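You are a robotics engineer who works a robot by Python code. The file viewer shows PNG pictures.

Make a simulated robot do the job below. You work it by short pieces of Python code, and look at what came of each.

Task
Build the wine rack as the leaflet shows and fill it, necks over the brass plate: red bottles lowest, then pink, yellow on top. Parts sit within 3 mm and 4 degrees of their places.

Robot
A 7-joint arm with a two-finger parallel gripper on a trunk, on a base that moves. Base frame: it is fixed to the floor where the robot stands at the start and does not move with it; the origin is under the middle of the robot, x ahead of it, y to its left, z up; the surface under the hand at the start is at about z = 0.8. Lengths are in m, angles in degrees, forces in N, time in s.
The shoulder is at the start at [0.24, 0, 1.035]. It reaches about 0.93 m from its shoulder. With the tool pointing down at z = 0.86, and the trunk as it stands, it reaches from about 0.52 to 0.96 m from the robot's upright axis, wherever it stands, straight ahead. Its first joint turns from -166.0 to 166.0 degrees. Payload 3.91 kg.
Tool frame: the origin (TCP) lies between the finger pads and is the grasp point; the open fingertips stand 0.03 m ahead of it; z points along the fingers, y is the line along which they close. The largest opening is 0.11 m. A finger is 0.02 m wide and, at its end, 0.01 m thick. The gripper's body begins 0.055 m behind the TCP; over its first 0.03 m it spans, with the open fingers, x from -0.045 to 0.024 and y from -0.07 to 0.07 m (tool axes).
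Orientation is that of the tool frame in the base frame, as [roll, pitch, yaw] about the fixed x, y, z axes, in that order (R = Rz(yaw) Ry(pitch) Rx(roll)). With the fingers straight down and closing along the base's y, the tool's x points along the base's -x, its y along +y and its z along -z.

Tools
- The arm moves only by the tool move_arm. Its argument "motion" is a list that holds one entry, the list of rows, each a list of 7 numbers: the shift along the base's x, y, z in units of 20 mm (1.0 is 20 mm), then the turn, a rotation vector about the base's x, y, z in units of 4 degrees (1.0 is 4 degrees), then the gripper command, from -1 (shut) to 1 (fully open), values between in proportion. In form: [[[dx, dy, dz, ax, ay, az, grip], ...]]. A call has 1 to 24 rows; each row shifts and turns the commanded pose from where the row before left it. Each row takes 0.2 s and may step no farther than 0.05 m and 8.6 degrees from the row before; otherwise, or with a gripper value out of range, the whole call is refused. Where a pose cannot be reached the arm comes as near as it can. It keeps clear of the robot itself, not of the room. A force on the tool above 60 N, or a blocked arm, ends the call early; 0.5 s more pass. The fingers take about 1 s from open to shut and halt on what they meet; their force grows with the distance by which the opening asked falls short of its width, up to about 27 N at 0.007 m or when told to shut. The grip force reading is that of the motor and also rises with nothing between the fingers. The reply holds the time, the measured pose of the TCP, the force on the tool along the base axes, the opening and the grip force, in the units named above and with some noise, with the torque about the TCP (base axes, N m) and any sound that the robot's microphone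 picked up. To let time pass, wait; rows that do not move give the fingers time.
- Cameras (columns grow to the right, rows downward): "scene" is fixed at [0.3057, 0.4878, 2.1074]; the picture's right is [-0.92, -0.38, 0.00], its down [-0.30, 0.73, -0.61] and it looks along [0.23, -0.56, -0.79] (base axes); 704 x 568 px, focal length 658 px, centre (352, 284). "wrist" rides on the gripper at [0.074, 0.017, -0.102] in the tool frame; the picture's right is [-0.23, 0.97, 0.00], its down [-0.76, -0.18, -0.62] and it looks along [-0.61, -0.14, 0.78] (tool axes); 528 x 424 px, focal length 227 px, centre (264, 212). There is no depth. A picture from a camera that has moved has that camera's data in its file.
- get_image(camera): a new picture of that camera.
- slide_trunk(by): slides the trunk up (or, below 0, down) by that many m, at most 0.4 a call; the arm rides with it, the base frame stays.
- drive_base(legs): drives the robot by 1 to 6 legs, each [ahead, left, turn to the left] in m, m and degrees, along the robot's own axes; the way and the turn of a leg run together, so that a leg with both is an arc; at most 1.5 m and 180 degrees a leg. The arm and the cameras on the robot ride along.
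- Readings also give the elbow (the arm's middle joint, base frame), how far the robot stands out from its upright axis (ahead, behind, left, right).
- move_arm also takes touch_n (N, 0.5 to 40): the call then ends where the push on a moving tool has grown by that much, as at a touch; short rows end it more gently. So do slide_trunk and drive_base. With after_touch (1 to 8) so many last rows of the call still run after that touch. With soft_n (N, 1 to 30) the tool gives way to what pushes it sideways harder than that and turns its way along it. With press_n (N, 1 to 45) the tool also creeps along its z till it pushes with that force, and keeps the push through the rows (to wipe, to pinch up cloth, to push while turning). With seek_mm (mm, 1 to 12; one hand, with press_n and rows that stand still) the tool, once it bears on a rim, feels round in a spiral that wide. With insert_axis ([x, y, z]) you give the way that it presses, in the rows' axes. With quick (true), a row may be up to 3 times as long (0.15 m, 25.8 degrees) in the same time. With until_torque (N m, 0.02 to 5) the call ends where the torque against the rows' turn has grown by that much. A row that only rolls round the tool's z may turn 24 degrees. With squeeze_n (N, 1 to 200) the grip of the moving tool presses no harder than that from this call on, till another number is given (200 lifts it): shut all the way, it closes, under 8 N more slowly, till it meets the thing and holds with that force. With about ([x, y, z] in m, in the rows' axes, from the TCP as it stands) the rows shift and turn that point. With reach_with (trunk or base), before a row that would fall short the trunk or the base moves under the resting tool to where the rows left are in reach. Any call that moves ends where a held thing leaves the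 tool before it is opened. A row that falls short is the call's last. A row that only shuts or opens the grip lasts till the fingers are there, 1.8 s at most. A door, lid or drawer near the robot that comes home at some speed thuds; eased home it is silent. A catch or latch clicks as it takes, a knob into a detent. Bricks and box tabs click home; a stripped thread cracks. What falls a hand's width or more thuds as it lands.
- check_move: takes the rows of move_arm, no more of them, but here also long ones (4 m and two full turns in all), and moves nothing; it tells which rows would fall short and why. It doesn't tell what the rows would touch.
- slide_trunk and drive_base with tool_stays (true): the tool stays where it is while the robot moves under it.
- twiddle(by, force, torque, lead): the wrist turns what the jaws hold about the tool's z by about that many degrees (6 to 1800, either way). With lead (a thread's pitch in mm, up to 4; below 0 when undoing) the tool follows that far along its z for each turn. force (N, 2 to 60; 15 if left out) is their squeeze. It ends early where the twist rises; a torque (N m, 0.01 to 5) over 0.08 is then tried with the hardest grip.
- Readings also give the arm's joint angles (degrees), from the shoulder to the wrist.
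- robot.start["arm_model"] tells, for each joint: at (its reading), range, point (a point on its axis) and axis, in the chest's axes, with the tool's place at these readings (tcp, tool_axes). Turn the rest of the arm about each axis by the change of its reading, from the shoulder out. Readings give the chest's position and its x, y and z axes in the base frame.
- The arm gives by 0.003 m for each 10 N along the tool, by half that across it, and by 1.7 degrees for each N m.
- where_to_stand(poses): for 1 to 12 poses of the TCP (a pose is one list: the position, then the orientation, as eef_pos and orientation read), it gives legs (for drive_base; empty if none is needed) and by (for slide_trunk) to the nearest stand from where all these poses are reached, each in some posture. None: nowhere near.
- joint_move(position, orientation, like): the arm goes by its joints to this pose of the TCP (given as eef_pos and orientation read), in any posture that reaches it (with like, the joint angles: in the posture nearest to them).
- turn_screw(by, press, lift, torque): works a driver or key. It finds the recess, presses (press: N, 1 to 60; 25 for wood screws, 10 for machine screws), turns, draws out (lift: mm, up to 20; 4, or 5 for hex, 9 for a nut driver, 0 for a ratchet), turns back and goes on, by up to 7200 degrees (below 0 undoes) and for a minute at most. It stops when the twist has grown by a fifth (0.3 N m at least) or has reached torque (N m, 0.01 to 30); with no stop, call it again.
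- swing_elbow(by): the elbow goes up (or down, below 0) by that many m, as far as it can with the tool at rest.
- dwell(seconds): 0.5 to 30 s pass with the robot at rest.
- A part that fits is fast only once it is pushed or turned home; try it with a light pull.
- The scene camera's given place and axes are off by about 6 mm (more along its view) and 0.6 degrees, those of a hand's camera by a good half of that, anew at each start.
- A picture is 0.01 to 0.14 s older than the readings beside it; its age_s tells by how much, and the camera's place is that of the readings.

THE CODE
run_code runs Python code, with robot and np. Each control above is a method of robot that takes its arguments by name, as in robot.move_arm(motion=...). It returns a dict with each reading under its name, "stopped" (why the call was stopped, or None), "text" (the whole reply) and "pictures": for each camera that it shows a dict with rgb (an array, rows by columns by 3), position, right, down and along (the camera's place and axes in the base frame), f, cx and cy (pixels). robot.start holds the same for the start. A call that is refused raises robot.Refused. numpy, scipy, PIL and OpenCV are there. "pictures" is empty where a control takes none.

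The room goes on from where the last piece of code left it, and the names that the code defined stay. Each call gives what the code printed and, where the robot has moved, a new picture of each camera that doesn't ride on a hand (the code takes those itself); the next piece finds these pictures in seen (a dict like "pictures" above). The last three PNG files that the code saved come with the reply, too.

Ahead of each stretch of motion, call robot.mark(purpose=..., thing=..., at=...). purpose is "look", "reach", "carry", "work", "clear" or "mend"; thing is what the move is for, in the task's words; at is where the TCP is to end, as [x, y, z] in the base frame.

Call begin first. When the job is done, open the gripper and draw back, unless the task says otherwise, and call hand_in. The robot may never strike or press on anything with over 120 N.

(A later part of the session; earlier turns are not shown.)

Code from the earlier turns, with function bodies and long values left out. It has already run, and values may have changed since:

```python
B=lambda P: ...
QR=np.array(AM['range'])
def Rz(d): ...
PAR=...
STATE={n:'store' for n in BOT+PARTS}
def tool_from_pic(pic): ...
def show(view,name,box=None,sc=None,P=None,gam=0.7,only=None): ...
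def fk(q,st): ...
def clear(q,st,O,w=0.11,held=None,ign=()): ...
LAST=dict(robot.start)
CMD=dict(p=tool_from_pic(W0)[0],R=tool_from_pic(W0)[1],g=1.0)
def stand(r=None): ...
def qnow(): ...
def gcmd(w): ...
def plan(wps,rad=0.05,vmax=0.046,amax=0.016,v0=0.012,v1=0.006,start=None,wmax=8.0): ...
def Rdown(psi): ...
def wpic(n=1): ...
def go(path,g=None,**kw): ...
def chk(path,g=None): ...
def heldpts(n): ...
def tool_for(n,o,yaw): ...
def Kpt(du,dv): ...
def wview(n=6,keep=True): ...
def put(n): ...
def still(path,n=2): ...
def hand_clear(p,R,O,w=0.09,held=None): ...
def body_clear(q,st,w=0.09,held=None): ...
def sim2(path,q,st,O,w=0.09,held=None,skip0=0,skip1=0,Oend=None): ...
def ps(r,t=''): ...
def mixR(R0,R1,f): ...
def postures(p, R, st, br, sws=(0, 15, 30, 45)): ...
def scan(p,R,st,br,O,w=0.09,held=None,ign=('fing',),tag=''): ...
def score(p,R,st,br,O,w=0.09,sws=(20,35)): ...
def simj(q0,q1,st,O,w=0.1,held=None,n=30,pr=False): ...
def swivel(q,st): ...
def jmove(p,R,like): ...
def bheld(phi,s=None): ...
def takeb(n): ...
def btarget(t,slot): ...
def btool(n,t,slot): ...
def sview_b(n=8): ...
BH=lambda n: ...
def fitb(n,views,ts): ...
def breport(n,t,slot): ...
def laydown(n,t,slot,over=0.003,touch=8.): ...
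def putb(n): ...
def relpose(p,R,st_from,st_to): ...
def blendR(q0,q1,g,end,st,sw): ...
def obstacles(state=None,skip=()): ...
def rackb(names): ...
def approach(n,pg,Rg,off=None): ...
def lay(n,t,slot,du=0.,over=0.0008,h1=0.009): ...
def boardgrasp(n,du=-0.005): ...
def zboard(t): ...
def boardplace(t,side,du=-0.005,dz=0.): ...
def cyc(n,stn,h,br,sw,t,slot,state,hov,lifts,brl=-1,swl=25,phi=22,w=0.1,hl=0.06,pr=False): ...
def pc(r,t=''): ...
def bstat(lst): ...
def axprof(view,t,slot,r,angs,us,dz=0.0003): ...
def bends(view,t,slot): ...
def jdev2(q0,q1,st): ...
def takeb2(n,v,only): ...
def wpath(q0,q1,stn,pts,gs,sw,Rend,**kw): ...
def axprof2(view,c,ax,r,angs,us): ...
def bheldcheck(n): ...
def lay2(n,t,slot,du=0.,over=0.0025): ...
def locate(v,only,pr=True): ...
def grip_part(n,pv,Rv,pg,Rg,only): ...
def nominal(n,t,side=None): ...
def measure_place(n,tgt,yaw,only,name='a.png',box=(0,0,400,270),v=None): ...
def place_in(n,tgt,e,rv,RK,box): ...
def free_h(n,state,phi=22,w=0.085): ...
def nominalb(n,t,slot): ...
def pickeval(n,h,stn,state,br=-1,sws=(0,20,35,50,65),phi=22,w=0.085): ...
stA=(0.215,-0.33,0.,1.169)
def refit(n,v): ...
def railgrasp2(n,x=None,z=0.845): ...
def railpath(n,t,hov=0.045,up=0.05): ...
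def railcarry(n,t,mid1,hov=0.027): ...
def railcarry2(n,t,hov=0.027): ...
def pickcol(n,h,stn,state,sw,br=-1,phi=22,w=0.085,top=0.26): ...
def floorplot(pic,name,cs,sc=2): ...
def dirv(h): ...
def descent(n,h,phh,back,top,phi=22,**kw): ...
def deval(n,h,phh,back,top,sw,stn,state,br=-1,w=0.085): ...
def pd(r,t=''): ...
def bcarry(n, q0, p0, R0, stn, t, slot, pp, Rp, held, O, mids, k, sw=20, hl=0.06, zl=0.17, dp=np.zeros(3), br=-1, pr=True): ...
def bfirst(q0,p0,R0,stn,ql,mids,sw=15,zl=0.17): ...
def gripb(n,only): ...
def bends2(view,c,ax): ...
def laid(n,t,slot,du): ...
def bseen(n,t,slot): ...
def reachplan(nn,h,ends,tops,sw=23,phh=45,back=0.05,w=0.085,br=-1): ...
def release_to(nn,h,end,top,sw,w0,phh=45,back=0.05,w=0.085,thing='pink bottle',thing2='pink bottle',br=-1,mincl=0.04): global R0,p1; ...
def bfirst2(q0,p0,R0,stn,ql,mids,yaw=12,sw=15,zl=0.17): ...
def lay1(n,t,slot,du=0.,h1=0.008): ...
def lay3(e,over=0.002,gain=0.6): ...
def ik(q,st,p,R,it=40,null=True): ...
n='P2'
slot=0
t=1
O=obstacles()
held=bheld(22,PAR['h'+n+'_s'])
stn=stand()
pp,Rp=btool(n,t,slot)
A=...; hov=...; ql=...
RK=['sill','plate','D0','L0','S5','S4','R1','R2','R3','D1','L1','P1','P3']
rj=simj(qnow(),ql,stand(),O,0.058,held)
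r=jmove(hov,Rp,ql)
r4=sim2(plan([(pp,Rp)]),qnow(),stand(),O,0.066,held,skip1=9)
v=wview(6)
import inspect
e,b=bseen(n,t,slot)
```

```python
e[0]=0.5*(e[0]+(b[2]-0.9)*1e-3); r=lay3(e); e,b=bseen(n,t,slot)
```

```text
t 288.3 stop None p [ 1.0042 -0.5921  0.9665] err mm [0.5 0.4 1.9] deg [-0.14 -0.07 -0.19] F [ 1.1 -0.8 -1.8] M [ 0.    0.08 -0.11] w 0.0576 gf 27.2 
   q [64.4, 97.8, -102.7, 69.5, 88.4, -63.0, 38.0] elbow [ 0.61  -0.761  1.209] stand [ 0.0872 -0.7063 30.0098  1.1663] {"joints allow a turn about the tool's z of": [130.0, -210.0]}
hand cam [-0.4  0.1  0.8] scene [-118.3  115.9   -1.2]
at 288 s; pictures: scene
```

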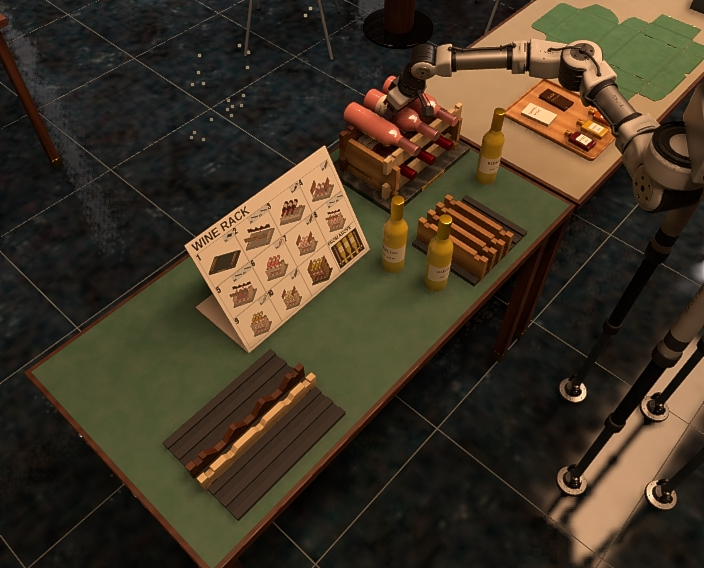

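```python
laid(n,t,slot,-0.0008); RK=RK+['P2'] if 'P2' not in RK else RK
print(RK,STATE)
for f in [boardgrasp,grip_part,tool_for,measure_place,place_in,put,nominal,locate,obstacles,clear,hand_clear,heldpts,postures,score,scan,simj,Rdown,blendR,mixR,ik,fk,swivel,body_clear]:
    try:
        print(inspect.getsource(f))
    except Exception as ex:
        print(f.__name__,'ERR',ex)
```

```text
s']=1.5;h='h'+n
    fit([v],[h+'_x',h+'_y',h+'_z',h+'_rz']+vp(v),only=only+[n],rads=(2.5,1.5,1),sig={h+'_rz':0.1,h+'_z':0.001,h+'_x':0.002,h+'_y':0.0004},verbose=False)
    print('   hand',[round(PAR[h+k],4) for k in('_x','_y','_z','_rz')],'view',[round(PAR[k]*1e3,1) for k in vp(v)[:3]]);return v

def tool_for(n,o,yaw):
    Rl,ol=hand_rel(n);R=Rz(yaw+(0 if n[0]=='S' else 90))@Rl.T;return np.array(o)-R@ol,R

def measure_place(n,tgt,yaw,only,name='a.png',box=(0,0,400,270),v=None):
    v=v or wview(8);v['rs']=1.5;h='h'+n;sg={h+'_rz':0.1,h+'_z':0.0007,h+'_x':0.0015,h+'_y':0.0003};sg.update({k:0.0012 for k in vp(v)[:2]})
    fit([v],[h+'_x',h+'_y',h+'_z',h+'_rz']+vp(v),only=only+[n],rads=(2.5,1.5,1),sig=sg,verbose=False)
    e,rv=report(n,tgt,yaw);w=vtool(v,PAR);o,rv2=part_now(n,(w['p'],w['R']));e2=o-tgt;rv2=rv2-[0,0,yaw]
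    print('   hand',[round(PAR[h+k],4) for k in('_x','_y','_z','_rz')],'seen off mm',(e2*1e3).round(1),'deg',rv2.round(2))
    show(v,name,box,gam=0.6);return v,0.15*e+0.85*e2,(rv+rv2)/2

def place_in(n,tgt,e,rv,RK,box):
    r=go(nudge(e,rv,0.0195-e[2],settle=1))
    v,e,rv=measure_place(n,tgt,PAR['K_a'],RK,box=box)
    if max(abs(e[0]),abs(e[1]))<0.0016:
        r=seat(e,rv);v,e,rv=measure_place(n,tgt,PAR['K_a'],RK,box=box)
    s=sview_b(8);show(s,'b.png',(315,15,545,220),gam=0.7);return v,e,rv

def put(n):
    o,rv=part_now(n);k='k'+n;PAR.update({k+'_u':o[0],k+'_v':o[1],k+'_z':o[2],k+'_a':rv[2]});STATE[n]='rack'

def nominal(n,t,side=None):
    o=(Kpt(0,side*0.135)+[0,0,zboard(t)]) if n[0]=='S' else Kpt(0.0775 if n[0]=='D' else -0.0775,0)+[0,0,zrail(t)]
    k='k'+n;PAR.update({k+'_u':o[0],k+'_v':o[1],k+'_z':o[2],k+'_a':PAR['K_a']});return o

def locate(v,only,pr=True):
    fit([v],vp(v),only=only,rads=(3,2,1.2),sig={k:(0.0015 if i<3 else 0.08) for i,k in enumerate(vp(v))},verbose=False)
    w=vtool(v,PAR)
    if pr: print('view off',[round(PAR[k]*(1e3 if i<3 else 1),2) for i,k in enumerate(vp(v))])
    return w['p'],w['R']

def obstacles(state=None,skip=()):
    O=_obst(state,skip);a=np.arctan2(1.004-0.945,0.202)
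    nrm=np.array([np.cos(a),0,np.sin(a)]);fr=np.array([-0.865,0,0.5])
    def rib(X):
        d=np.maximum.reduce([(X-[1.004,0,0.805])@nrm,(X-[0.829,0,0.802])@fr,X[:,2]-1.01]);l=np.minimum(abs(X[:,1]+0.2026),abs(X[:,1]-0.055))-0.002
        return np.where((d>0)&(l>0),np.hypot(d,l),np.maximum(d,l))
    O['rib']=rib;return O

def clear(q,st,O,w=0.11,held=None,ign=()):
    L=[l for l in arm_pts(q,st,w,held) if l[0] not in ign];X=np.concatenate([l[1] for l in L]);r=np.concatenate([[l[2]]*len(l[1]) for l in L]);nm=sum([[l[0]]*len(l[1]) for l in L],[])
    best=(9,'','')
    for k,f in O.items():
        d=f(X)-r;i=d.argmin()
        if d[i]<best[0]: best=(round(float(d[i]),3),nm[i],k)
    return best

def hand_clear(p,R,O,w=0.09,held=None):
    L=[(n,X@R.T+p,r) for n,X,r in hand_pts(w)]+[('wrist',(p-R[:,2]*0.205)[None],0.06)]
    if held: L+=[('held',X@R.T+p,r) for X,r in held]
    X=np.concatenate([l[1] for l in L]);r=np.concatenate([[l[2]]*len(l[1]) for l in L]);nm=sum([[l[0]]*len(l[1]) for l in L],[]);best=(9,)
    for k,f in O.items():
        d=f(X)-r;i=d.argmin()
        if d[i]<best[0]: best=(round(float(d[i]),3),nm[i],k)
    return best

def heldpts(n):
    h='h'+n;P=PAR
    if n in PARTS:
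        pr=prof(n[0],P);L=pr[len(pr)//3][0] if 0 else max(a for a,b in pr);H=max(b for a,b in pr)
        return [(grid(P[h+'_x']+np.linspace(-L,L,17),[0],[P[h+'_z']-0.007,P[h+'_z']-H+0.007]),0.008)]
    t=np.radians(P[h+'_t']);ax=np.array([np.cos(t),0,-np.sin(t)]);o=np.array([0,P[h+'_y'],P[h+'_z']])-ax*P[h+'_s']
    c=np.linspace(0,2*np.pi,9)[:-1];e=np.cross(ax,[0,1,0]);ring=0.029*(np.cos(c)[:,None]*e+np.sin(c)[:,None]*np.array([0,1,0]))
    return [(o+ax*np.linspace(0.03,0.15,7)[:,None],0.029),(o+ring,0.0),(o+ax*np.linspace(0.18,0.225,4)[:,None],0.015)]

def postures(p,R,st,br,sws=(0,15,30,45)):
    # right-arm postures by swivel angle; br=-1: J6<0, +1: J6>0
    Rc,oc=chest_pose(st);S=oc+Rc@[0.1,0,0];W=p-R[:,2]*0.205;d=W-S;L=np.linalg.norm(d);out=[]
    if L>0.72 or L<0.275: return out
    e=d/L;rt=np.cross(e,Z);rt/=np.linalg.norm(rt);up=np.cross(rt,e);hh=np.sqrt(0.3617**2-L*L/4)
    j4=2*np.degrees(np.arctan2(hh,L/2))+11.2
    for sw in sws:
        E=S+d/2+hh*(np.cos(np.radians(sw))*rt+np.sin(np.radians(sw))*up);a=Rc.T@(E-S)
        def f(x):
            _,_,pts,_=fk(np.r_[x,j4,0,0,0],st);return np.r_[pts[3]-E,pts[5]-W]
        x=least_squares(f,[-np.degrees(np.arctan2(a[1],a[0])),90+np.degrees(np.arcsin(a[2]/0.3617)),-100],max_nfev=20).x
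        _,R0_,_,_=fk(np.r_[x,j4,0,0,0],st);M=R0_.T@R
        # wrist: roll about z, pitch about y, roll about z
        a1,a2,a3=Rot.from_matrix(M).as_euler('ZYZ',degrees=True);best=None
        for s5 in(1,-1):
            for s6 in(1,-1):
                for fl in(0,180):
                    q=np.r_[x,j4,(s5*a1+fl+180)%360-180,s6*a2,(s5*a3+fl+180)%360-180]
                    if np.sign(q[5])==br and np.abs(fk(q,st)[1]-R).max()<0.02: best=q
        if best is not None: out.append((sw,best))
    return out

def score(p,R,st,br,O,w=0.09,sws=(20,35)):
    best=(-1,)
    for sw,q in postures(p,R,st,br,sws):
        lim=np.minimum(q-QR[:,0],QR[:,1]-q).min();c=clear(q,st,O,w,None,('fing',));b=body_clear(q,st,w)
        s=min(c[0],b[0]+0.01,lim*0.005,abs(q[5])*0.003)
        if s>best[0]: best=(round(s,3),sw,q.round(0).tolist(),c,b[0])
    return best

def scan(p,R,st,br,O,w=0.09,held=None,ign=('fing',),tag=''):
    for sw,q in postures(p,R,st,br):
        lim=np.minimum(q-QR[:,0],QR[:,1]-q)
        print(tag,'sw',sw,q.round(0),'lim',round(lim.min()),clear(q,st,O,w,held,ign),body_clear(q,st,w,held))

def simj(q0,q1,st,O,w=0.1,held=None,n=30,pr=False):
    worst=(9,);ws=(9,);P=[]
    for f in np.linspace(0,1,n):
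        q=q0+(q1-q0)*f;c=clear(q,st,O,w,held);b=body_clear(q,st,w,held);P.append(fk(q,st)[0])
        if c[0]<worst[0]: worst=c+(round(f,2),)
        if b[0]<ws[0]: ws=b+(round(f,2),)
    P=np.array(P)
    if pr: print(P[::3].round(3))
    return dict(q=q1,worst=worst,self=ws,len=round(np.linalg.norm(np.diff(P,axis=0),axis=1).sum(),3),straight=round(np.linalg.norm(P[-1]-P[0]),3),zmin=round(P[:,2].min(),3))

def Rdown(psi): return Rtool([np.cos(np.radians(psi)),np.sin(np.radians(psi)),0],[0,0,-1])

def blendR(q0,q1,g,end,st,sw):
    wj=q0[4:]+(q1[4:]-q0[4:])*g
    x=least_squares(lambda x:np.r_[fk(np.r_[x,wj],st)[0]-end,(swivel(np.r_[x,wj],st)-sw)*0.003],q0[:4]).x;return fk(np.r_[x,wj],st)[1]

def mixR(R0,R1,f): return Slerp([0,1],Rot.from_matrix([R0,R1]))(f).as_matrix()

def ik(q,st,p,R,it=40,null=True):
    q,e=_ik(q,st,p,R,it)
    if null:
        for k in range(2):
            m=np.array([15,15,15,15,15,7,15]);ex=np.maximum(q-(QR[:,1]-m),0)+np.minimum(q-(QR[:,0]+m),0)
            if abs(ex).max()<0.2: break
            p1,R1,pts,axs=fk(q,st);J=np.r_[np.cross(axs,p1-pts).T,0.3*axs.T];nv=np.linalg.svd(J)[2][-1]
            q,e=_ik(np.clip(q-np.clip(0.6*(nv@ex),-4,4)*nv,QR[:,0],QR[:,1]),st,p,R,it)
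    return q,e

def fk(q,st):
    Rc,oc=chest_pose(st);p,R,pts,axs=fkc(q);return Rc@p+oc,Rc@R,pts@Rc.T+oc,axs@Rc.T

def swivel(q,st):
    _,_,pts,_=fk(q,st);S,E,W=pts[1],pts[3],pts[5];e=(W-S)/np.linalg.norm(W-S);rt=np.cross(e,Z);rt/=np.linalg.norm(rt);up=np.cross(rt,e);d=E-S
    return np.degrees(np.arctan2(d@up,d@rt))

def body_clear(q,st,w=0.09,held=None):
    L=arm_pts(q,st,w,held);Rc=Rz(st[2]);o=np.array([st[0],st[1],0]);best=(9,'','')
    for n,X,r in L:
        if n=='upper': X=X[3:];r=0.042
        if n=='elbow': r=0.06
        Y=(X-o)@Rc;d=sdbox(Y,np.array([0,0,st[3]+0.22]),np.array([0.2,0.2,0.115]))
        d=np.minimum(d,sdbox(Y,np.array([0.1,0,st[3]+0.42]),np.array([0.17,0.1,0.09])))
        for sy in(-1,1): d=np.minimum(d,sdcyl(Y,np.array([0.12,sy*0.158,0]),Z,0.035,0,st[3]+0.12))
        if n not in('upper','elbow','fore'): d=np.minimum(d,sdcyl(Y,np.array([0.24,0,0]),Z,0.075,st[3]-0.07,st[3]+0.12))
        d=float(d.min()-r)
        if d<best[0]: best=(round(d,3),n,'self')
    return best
at 288 s; pictures: none, as the robot has not moved
```

```python
print(RK,STATE,stand(),qnow())
print(QR)
```

```text
['sill', 'plate', 'D0', 'L0', 'S5', 'S4', 'R1', 'R2', 'R3', 'D1', 'L1', 'P1', 'P3', 'P2'] {'P1': 'rack', 'P2': 'rack', 'P3': 'rack', 'Y1': 'store', 'Y2': 'store', 'Y3': 'store', 'R1': 'rack', 'R2': 'rack', 'R3': 'rack', 'S0': 'store', 'S1': 'store', 'S2': 'store', 'S3': 'store', 'S4': 'rack', 'S5': 'rack', 'D0': 'rack', 'D1': 'rack', 'D2': 'store', 'L0': 'rack', 'L1': 'rack', 'L2': 'store'} (np.float64(0.08723077826253607), np.float64(-0.7063325633951123), np.float64(30.009839438490907), np.float64(1.1663)) [  64.4   97.8 -102.7   69.5   88.4  -63.    38. ]
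[[-164.  164.]
 [ -66.  124.]
 [-147.  147.]
 [   2.  147.]
 [-164.  164.]
 [-115.  115.]
 [-172.  172.]]
at 288 s; pictures: none, as the robot has not moved
```

```python
print(CMD['R'].round(2))
O=obstacles();st=stand()
p1=CMD['p'].copy();R0=CMD['R'].copy()
pg,Rg=boardgrasp('S3',-0.014);print(pg,Rg.round(2))
print({k:round(PAR[k],4) for k in PAR if k.startswith('hS')})
way=plan([(p1+[0,0,0.085],R0),(np.array([0.80,-0.53,1.06]),mixR(R0,Rg,0.7)),(pg+[0,0,0.13],Rg),(pg+[0,0,0.04],Rg)],rad=[0.04,0.08,0.05],v0=0.01,v1=0.006)
r=sim2(way,qnow(),st,O,0.066,skip0=3);ps(r,'way');print(r['Q'][::2].round(0))
for n_ in ['S3','S2']:
  for side in (-1,1):
    for k in ('_x','_y','_z','_rz'): PAR['h'+n_+k]=PAR['hS4'+k]
    pg,Rg=boardgrasp(n_,-0.014)
    tgt=Kpt(0,side*0.135)+[0,0,zboard(1)];pt_,Rt=tool_for(n_,tgt,PAR['K_a'])
    print(n_,side,pt_.round(3),'reach',np.linalg.norm(pt_-Rt[:,2]*0.205-fk(qnow(),st)[2][1]).round(3))
    scan(pt_,Rt,st,-1,O,0.026)
print('stand A')
for side in (-1,1):
    tgt=Kpt(0,side*0.135)+[0,0,zboard(1)];pt_,Rt=tool_for('S3',tgt,PAR['K_a'])
    print(side,np.linalg.norm(pt_-Rt[:,2]*0.205-fk(qnow(),stA)[2][1]).round(3));scan(pt_,Rt,stA,-1,O,0.026)
print(stA)
```

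```text
[[-0.93  0.01  0.37]
 [ 0.    1.   -0.  ]
 [-0.37  0.   -0.93]]
[ 0.6377 -0.5046  0.886 ] [[-1.    0.01  0.  ]
 [ 0.01  1.    0.  ]
 [ 0.    0.   -1.  ]]
{'hS5_x': -0.0137, 'hS5_y': -0.0002, 'hS5_z': 0.0794, 'hS5_rx': 0.0, 'hS5_ry': 0.0, 'hS5_rz': -0.068, 'hS4_x': -0.0147, 'hS4_y': -0.0002, 'hS4_z': 0.0789, 'hS4_rx': 0.0, 'hS4_ry': 0.0, 'hS4_rz': -0.0222}
way {'q': [80.0, 104.0, -103.0, 133.0, 92.0, -71.0, 81.0], 'worst': (0.019, 'fing', 'S2', 14), 'self': (0.048, 'upper', 'self', 9), 'err': np.float64(0.0), 'dq': 9, 'n': 15, 'lim': 14}
[[  64.   98. -102.   69.   89.  -64.   38.]
 [  66.  104.  -98.   71.   93.  -70.   37.]
 [  72.  108.  -96.   88.   98.  -75.   47.]
 [  77.  110.  -93.  103.  102.  -79.   56.]
 [  81.  110.  -90.  117.  105.  -80.   65.]
 [  84.  109.  -90.  130.  104.  -77.   75.]
 [  82.  106.  -99.  133.   96.  -73.   80.]
 [  80.  104. -103.  133.   92.  -71.   81.]]
Traceback (most recent call last):
  File "code178", line 12, in <module>
    tgt=Kpt(0,side*0.135)+[0,0,zboard(1)];pt_,Rt=tool_for(n_,tgt,PAR['K_a'])
                                                 ~~~~~~~~^^^^^^^^^^^^^^^^^^^
  File "code29", line 4, in tool_for
    Rl,ol=hand_rel(n);R=Rz(yaw+(0 if n[0]=='S' else 90))@Rl.T;return np.array(o)-R@ol,R
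          ~~~~~~~~^^^
  File "code29", line 2, in hand_rel
    h='h'+n;return Rot.from_rotvec(np.radians([PAR[h+'_rx'],PAR[h+'_ry'],PAR[h+'_rz']])).as_matrix()@HR,np.array([PAR[h+'_x'],PAR[h+'_y'],PAR[h+'_z']])
                                               ~~~^^^^^^^^^
KeyError: 'hS3_rx'
at 288 s; pictures: none, as the robot has not moved
```

```python
for n_ in ['S3','S2']:
  for k in ('_x','_y','_z','_rz','_rx','_ry'): PAR['h'+n_+k]=PAR['hS4'+k]
for side in (-1,1):
    tgt=Kpt(0,side*0.135)+[0,0,zboard(1)];pt_,Rt=tool_for('S3',tgt,PAR['K_a'])
    print(side,pt_.round(3),'reach',np.linalg.norm(pt_-Rt[:,2]*0.205-fk(qnow(),st)[2][1]).round(3))
    scan(pt_,Rt,st,-1,O,0.026)
print('stand A')
for side in (-1,1):
    tgt=Kpt(0,side*0.135)+[0,0,zboard(1)];pt_,Rt=tool_for('S3',tgt,PAR['K_a'])
    print(side,np.linalg.norm(pt_-Rt[:,2]*0.205-fk(qnow(),stA)[2][1]).round(3));scan(pt_,Rt,stA,-1,O,0.026)
print(stA)
```

```text
-1 [ 0.963 -0.726  1.02 ] reach 0.685
 sw 0 [ 66.  95. -88.  49.  92. -95.  13.] lim 20 (0.083, 'palm', 'P1') (0.095, 'upper', 'self')
 sw 15 [  66.  101. -102.   49.  106.  -88.   12.] lim 23 (0.083, 'palm', 'P1') (0.089, 'upper', 'self')
 sw 30 [  64.  107. -116.   49.  120.  -83.   10.] lim 17 (0.083, 'palm', 'P1') (0.084, 'upper', 'self')
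 sw 45 [  60.  112. -131.   49.  134.  -78.    6.] lim 12 (0.083, 'palm', 'P1') (0.083, 'upper', 'self')
1 [ 0.964 -0.456  1.02 ] reach 0.684
 sw 0 [ 44.  95. -88.  49.  92. -95.  36.] lim 20 (0.083, 'palm', 'P3') (0.123, 'upper', 'self')
 sw 15 [  43.  101. -102.   49.  106.  -88.   35.] lim 23 (0.083, 'palm', 'P3') (0.117, 'upper', 'self')
 sw 30 [  41.  107. -116.   49.  120.  -83.   33.] lim 17 (0.083, 'palm', 'P3') (0.113, 'upper', 'self')
 sw 45 [  37.  112. -131.   49.  134.  -78.   29.] lim 12 (0.083, 'palm', 'P3') (0.11, 'upper', 'self')
stand A
-1 0.647
 sw 0 [ 70.  94. -87.  64.  93. -94.  -5.] lim 21 (0.083, 'palm', 'P1') (0.09, 'upper', 'self')
 sw 15 [  70.  102. -100.   64.  105.  -86.   -7.] lim 22 (0.083, 'palm', 'P1') (0.081, 'upper', 'self')
 sw 30 [  67.  110. -113.   64.  118.  -79.  -10.] lim 14 (0.083, 'palm', 'P1') (0.074, 'upper', 'self')
 sw 45 [  63.  117. -128.   64.  132.  -72.  -14.] lim 7 (0.083, 'palm', 'P1') (0.072, 'upper', 'self')
1 0.528
 sw 0 [ 63.  94. -85.  98.  95. -94.  35.] lim 21 (0.083, 'palm', 'P3') (0.1, 'upper', 'self')
 sw 15 [ 63. 105. -95.  98. 105. -83.  33.] lim 19 (0.083, 'palm', 'P3') (0.085, 'upper', 'self')
 sw 30 [  61.  116. -106.   98.  115.  -72.   30.] lim 8 (0.083, 'palm', 'P3') (0.075, 'upper', 'self')
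 sw 45 [  56.  127. -119.   98.  128.  -63.   23.] lim -3 (0.083, 'palm', 'P3') (0.069, 'upper', 'self')
(0.215, -0.33, 0.0, 1.169)
at 288 s; pictures: none, as the robot has not moved
```

```python
n='S3';pg,Rg=boardgrasp(n,-0.014)
way=plan([(p1+[0,0,0.09],R0),(np.array([0.80,-0.53,1.06]),mixR(R0,Rg,0.7)),(pg+[0,0,0.13],Rg),(pg+[0,0,0.04],Rg)],rad=[0.035,0.08,0.05],v0=0.008,v1=0.006)
print([round(a[2]-p1[2],3) for a,b in way],[round(a[0],3) for a,b in way])
robot.mark(purpose='clear',thing='pink bottle',at=B(p1+[0,0,0.07]).tolist())
r=go([(p1,R0)],gcmd(0.066))
assert LAST['gripper_width']>0.063
robot.mark(purpose='reach',thing='side board',at=B(pg).tolist())
way=still(way,1)
r=go(way,[gcmd(0.066)]*5+[gcmd(0.026)]*(len(way)-5))
v=wview(8);SB=['S0','S1','S2','S3'];pv,Rv=locate(v,SB);show(v,'a.png',gam=0.7)
s=sview_b(12);show(s,'b.png',(315,15,545,220),gam=0.7)
for nn,sl in (('P1',-1),('P2',0),('P3',1)): print(nn,(bends2(s,btarget(1,sl)+[0,0,0.0003],Rz(PAR['K_a'])@[1,0,0])-0.9).round(1))
```

```text
[np.float64(0.012), np.float64(0.04), np.float64(0.081), np.float64(0.091), np.float64(0.092), np.float64(0.093), np.float64(0.092), np.float64(0.087), np.float64(0.078), np.float64(0.066), np.float64(0.046), np.float64(0.014), np.float64(-0.013), np.float64(-0.031), np.float64(-0.039)] [np.float64(1.004), np.float64(1.004), np.float64(0.996), np.float64(0.955), np.float64(0.911), np.float64(0.867), np.float64(0.823), np.float64(0.779), np.float64(0.735), np.float64(0.692), np.float64(0.653), np.float64(0.638), np.float64(0.638), np.float64(0.638), np.float64(0.638)]
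t 290.6 stop None p [ 1.0042 -0.5919  0.9659] err mm [0.4 0.6 1.2] deg [-0.07 -0.11 -0.11] F [-0.  -0.2  0.4] M [ 0.02 -0.    0.03] w 0.0656 gf 0.1 
   q [64.3, 97.6, -102.6, 69.3, 88.2, -63.0, 37.9] elbow [ 0.61  -0.759  1.204] stand [ 0.087  -0.7063 30.0155  1.1663] {'mean force': [-0.39, -0.25, -0.89], "joints allow a turn about the tool's z of": [130.0, -210.0]}
t 294.0 stop None p [ 0.6363 -0.5014  0.9272] err mm [-1.3  3.2  1.2] deg [-0.14 -0.03 -0.07] F [-0.1 -1.   0.6] M [0.01 0.03 0.  ] w 0.0257 gf 0.0 
   q [80.5, 102.4, -102.2, 132.7, 90.9, -72.7, 81.2] elbow [ 0.543 -0.837  1.239] stand [ 0.0869 -0.7052 30.0155  1.1671] {"joints allow a turn about the tool's z of": [90.0, -250.0]}
view off [0.07, -0.03, -1.59, -0.03, 0.02, 0.01]
P1 [-117.9  116.1   -0.9]
P2 [-117.3  116.3   -0.5]
P3 [-116.7  117.3    0.3]
at 294 s; pictures: scene, a.png, b.png
```

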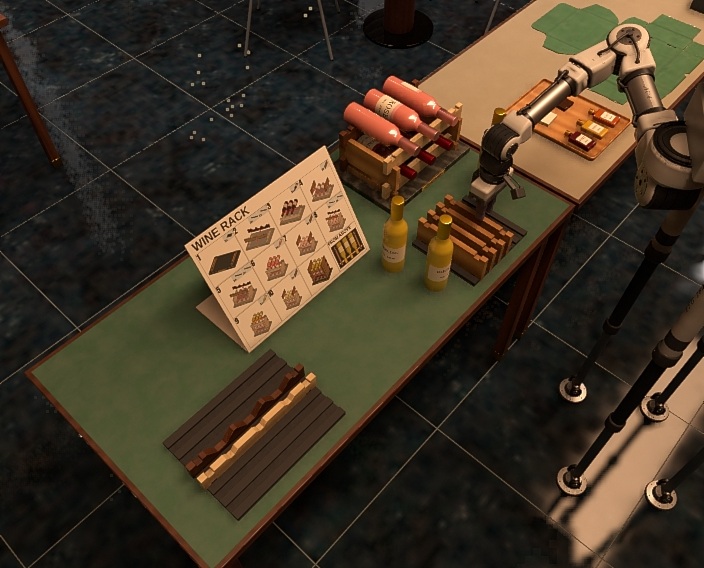

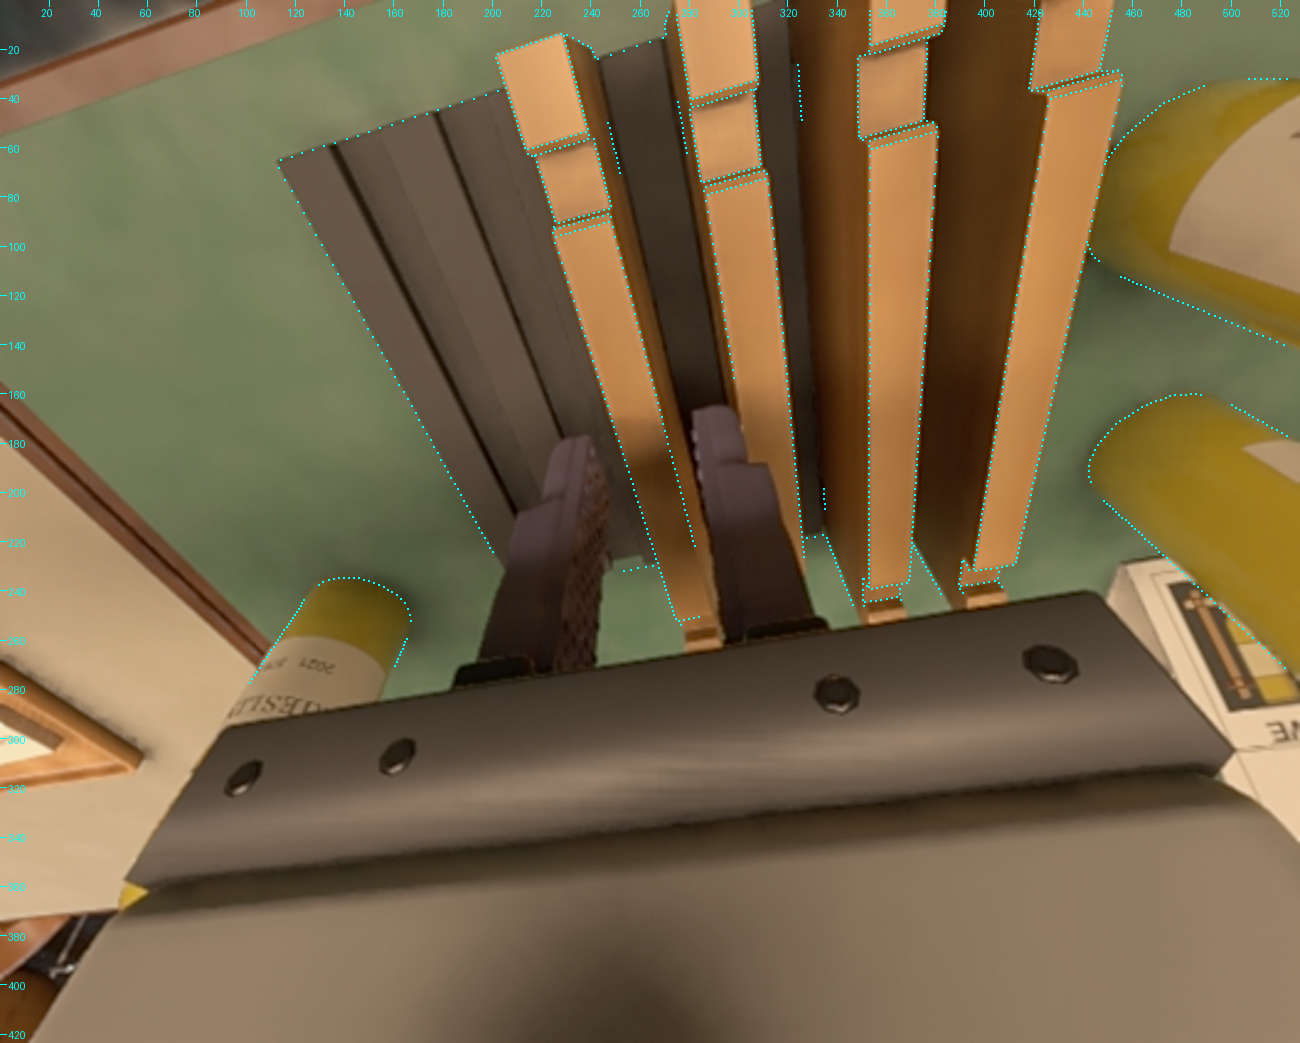

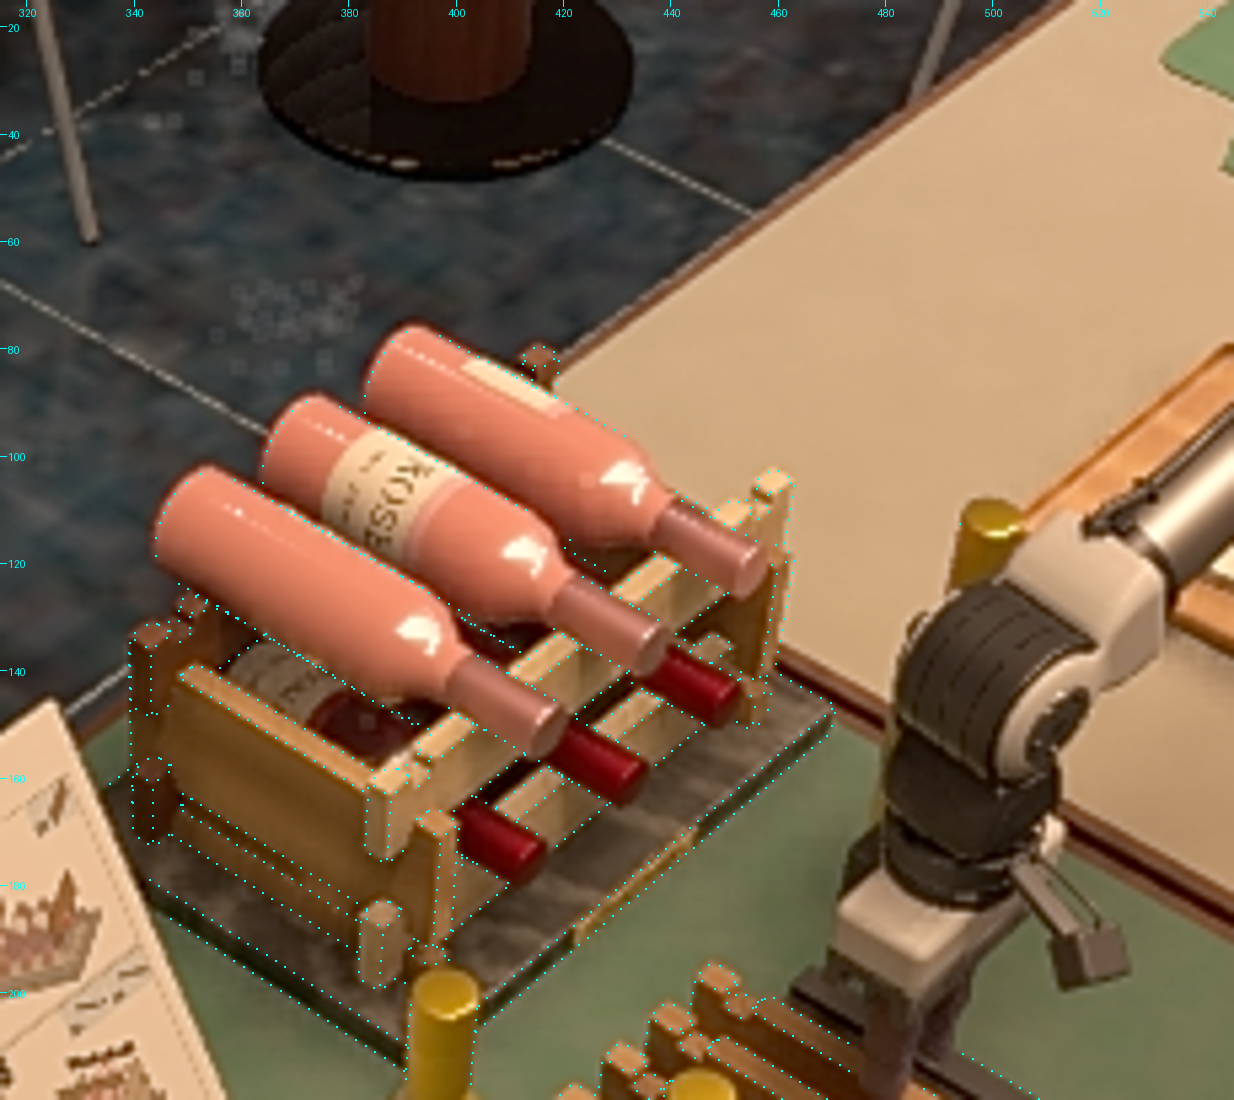

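```python
print((CMD['p']-pv)*1e3,(tool_from_pic(wpic())[0]-CMD['p'])*1e3)
v=grip_part(n,pv,Rv,pg,Rg,['S0','S1','S2']);show(v,'a.png',(100,0,460,290),gam=0.7)
```

```text
[ 1.3095 -3.1222  0.4198] [-1.3456  3.205   1.1812]
t 295.0 stop None p [ 0.6392 -0.5069  0.8866] err mm [0.2 0.8 0.2] deg [-0.34 -0.05 -0.14] F [-0.8 -0.7 -0.3] M [-0.01 -0.01  0.  ] w 0.0257 gf 0.1 
   q [79.7, 98.9, -107.8, 131.4, 84.8, -70.9, 81.6] elbow [ 0.554 -0.833  1.214] stand [ 0.087  -0.7053 30.0155  1.1671] {"joints allow a turn about the tool's z of": [90.0, -250.0]}
off grasp [ 1.6 -2.3  0.6]
t 295.8 stop None p [ 0.6394 -0.5069  0.8872] err mm [0.5 0.8 0.8] deg [ 0.    0.17 -0.21] F [ 0.1 -0.2 -0.6] M [-0.01 -0.01 -0.02] w 0.0135 gf 27.3 
   q [79.9, 98.7, -107.7, 131.2, 85.2, -70.7, 81.1] elbow [ 0.553 -0.837  1.212] stand [ 0.087  -0.7053 30.0155  1.1671] {'mean force': [0.19, 0.07, 0.29], "joints allow a turn about the tool's z of": [90.0, -250.0]}
in hand [-0.0125  0.0021  0.0812]
   hand [-0.0125, -0.0003, 0.0807, -0.0084] view [-0.3, 1.0, -1.1]
at 296 s; pictures: scene, a.png
```

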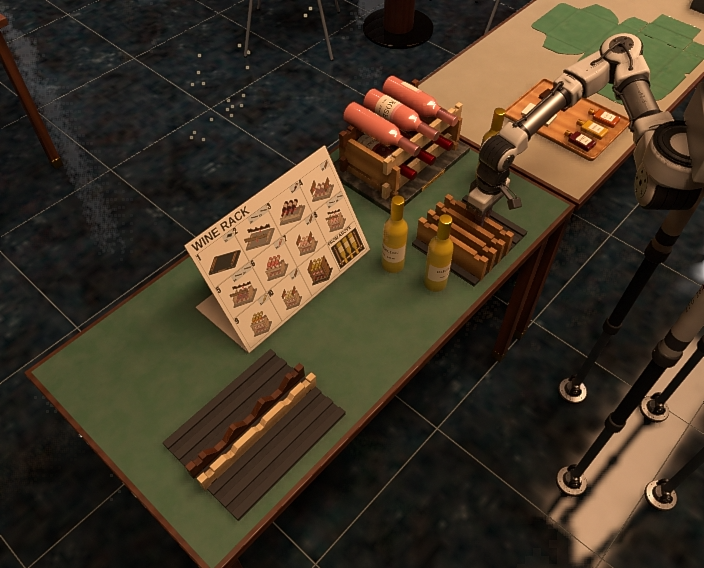

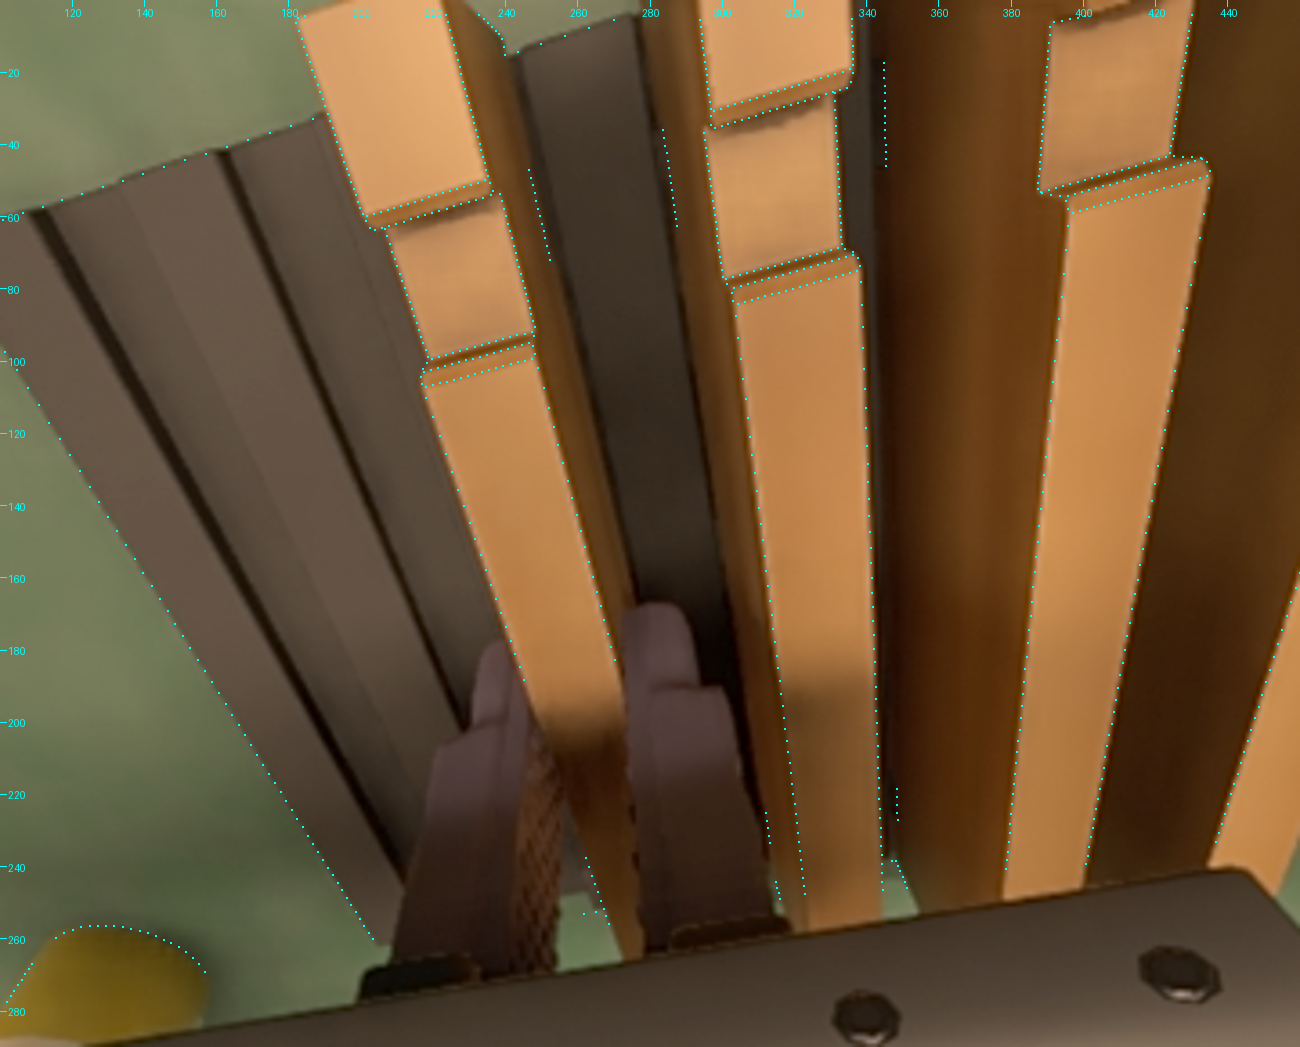

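```python
side=-1;t=1
tgt=Kpt(0,side*0.135)+[0,0,zboard(t)];pt_,Rt=tool_for(n,tgt,PAR['K_a']);O=obstacles();held=heldpts(n)
p0=CMD['p'].copy();R0=CMD['R'].copy()
A=plan([(p0+[0,0,0.10],R0),(np.array([0.80,-0.56,1.11]),Rt),(np.array([0.925,-0.66,1.11]),Rt),(pt_+[0,0,0.085],Rt),(pt_+[0,0,0.025],Rt)],rad=[0.05,0.08,0.06,0.03],v0=0.005,v1=0.003,amax=0.013,vmax=0.045)
A=still(A,2)
r=sim2(A,qnow(),stand(),O,0.014,held,skip0=4,skip1=3);ps(r,len(A));print([hand_clear(a,b,O,0.014,held)[::2] for a,b in A]);print(r['Q'][::2].round(0))
chk(A)
```

```text
20 {'q': [65.0, 100.0, -96.0, 46.0, 101.0, -93.0, 11.0], 'worst': (0.014, 'held', 'L1', 16), 'self': (0.048, 'upper', 'self', 4), 'err': np.float64(0.0), 'dq': 11, 'n': 20, 'lim': 14}
[(0.012, 'table'), (0.019, 'S2'), (0.024, 'S2'), (0.04, 'S2'), (0.058, 'P3'), (0.026, 'P3'), (0.022, 'P3'), (0.037, 'P2'), (0.03, 'P2'), (0.036, 'P2'), (0.044, 'P2'), (0.038, 'P1'), (0.036, 'P1'), (0.043, 'P1'), (0.035, 'P1'), (0.024, 'P1'), (0.014, 'L1'), (0.008, 'D1'), (0.008, 'D1'), (0.008, 'D1')]
[[  80.  100. -106.  132.   86.  -71.   81.]
 [  82.  104.  -99.  133.   94.  -74.   79.]
 [  84.  108.  -90.  125.  105.  -80.   70.]
 [  82.  109.  -87.  111.  109.  -86.   59.]
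 [  79.  109.  -87.   95.  110.  -91.   47.]
 [  74.  108.  -90.   77.  107.  -94.   34.]
 [  67.  106.  -92.   56.  104.  -97.   19.]
 [  64.  103.  -95.   43.  102.  -96.   10.]
 [  65.  100.  -95.   46.  101.  -93.   11.]
 [  65.  100.  -96.   46.  101.  -93.   11.]]
check: every row is in reach
at 296 s; pictures: scene
```

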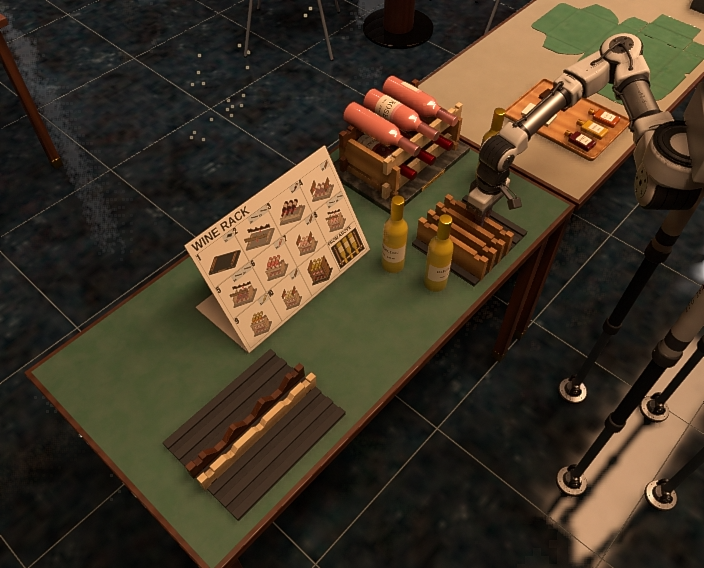

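```python
A=plan([(p0+[0,0,0.14],R0),(np.array([0.765,-0.55,1.115]),Rt),(np.array([0.925,-0.66,1.11]),Rt),(pt_+[0,0,0.085],Rt),(pt_+[0,0,0.025],Rt)],rad=[0.06,0.07,0.06,0.03],v0=0.005,v1=0.003,amax=0.013,vmax=0.045)
A=still(A,2)
r=sim2(A,qnow(),stand(),O,0.014,held,skip0=4,skip1=4);ps(r,len(A));cl=[hand_clear(a,b,O,0.014,held)[::2] for a,b in A];print(cl)
assert len(A)<=23 and min(c[0] for c in cl[3:-5])>0.025
robot.mark(purpose='carry',thing='side board',at=B(pt_).tolist())
r=go(A);assert r['stopped'] is None
box=(100,0,500,290)
v,e,rv=measure_place(n,tgt,PAR['K_a'],RK,box=box)
```

```text
20 {'q': [65.0, 100.0, -94.0, 46.0, 100.0, -93.0, 11.0], 'worst': (0.025, 'held', 'P1', 15), 'self': (0.042, 'upper', 'self', 5), 'err': np.float64(0.0), 'dq': 11, 'n': 20, 'lim': 14}
[(0.012, 'table'), (0.02, 'S2'), (0.024, 'S2'), (0.043, 'S2'), (0.078, 'P3'), (0.049, 'P3'), (0.038, 'P3'), (0.054, 'P2'), (0.041, 'P2'), (0.039, 'P2'), (0.044, 'P2'), (0.04, 'P1'), (0.036, 'P1'), (0.043, 'P1'), (0.036, 'P1'), (0.025, 'P1'), (0.014, 'L1'), (0.008, 'D1'), (0.008, 'D1'), (0.008, 'D1')]
t 300.2 stop None p [ 0.9627 -0.7246  1.0458] err mm [-2.5  1.5 -1.5] deg [-0.06 -0.04 -0.1 ] F [-0.1 -0.6 -0.6] M [0.02 0.04 0.  ] w 0.0134 gf 27.2 
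   q [65.5, 99.4, -93.0, 47.1, 99.0, -94.1, 12.1] elbow [ 0.605 -0.766  1.22 ] stand [ 0.0877 -0.7065 30.0155  1.1638] {'mean force': [0.1, 0.43, -1.43], "joints allow a turn about the tool's z of": [160.0, -180.0]}
S3 off mm [-2.4  1.4 23.7] deg [-0.06 -0.04 -0.1 ]
   hand [-0.0125, -0.0003, 0.0805, -0.0083] seen off mm [-2.5  2.6 23.7] deg [-0.06 -0.06 -0.04]
at 300 s; pictures: scene, a.png
```

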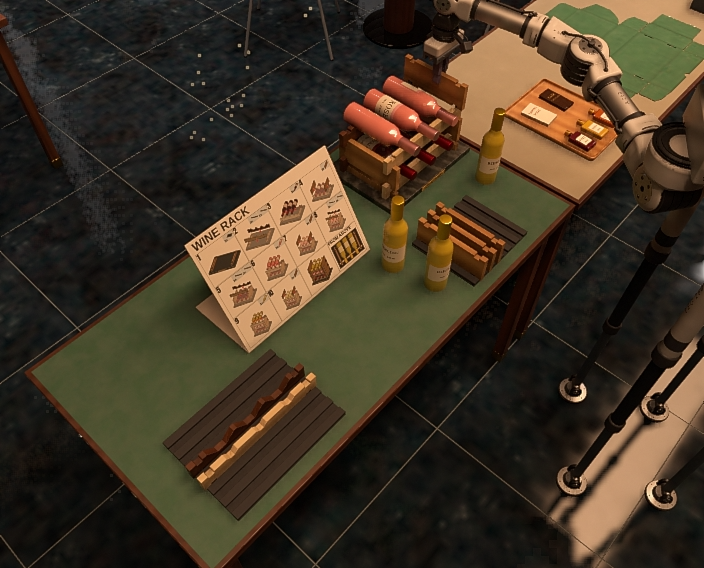

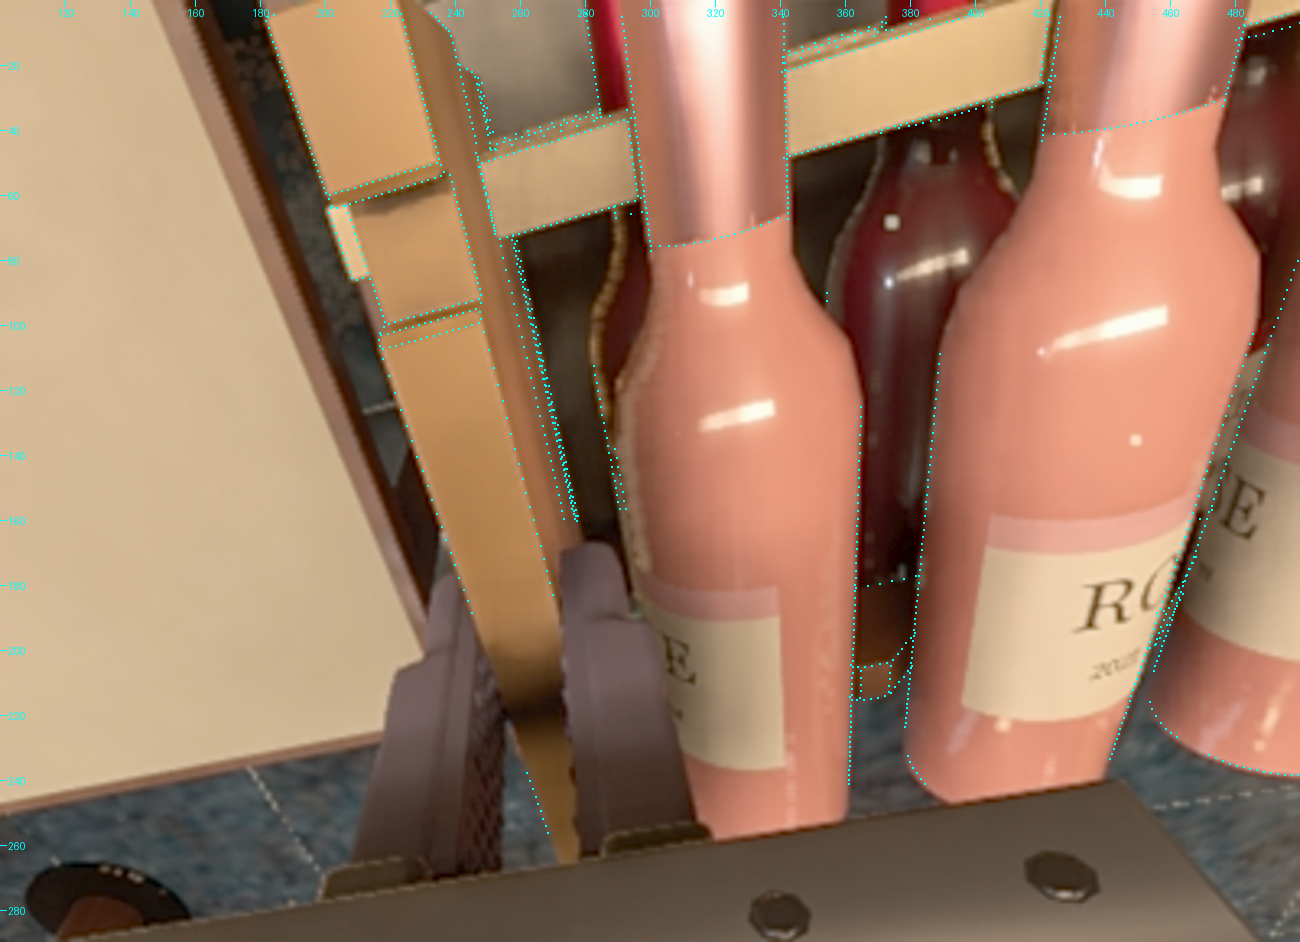

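```python
v,e,rv=place_in(n,tgt,e,rv,RK,box)
```

```text
t 300.9 stop None p [ 0.9663 -0.7251  1.0434] err mm [-1.4  3.4  0.3] deg [-0.06 -0.06 -0.11] F [-0.3  0.1 -0.3] M [0.   0.05 0.04] w 0.0134 gf 27.3 
   q [64.7, 98.9, -93.2, 45.2, 98.6, -94.0, 11.0] elbow [ 0.608 -0.757  1.216] stand [ 0.0878 -0.7065 30.0155  1.1637] {"joints allow a turn about the tool's z of": [160.0, -180.0]}
S3 off mm [ 1.2  1.  21.4] deg [ 0.   -0.01 -0.05]
   hand [-0.0125, -0.0002, 0.0804, 0.0034] seen off mm [ 1.2  0.  20.7] deg [-0.03 -0.01 -0.05]
t 303.6 stop stopped in row 11: the force on the tool changed by as much as was asked; the commanded pose now lies on the row's line, as far along as the tool got p [ 0.9653 -0.7268  1.0237] err mm [-1.2  1.9  6.6] deg [ 0.01 -0.05 -0.27] F [1.3 1.1 1.1] M [-0.02  0.05  0.  ] w 0.0134 gf 26.9 
   q [65.5, 97.9, -94.7, 47.0, 99.0, -92.0, 11.7] elbow [ 0.605 -0.764  1.209] stand [ 0.0877 -0.7065 30.0155  1.164 ] {"joints allow a turn about the tool's z of": [160.0, -180.0], 'stopped in row 11': "the force on the tool changed by as much as was asked; the commanded pose now lies on the row's line, as far along as the tool got"}
S3 off mm [ 0.1 -0.6  2.2] deg [ 0.09  0.01 -0.13]
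   hand [-0.0125, -0.0002, 0.0799, -0.0243] seen off mm [-0.6 -0.9  1. ] deg [ 0.02  0.02 -0.07]
at 304 s; pictures: scene, a.png, b.png
```

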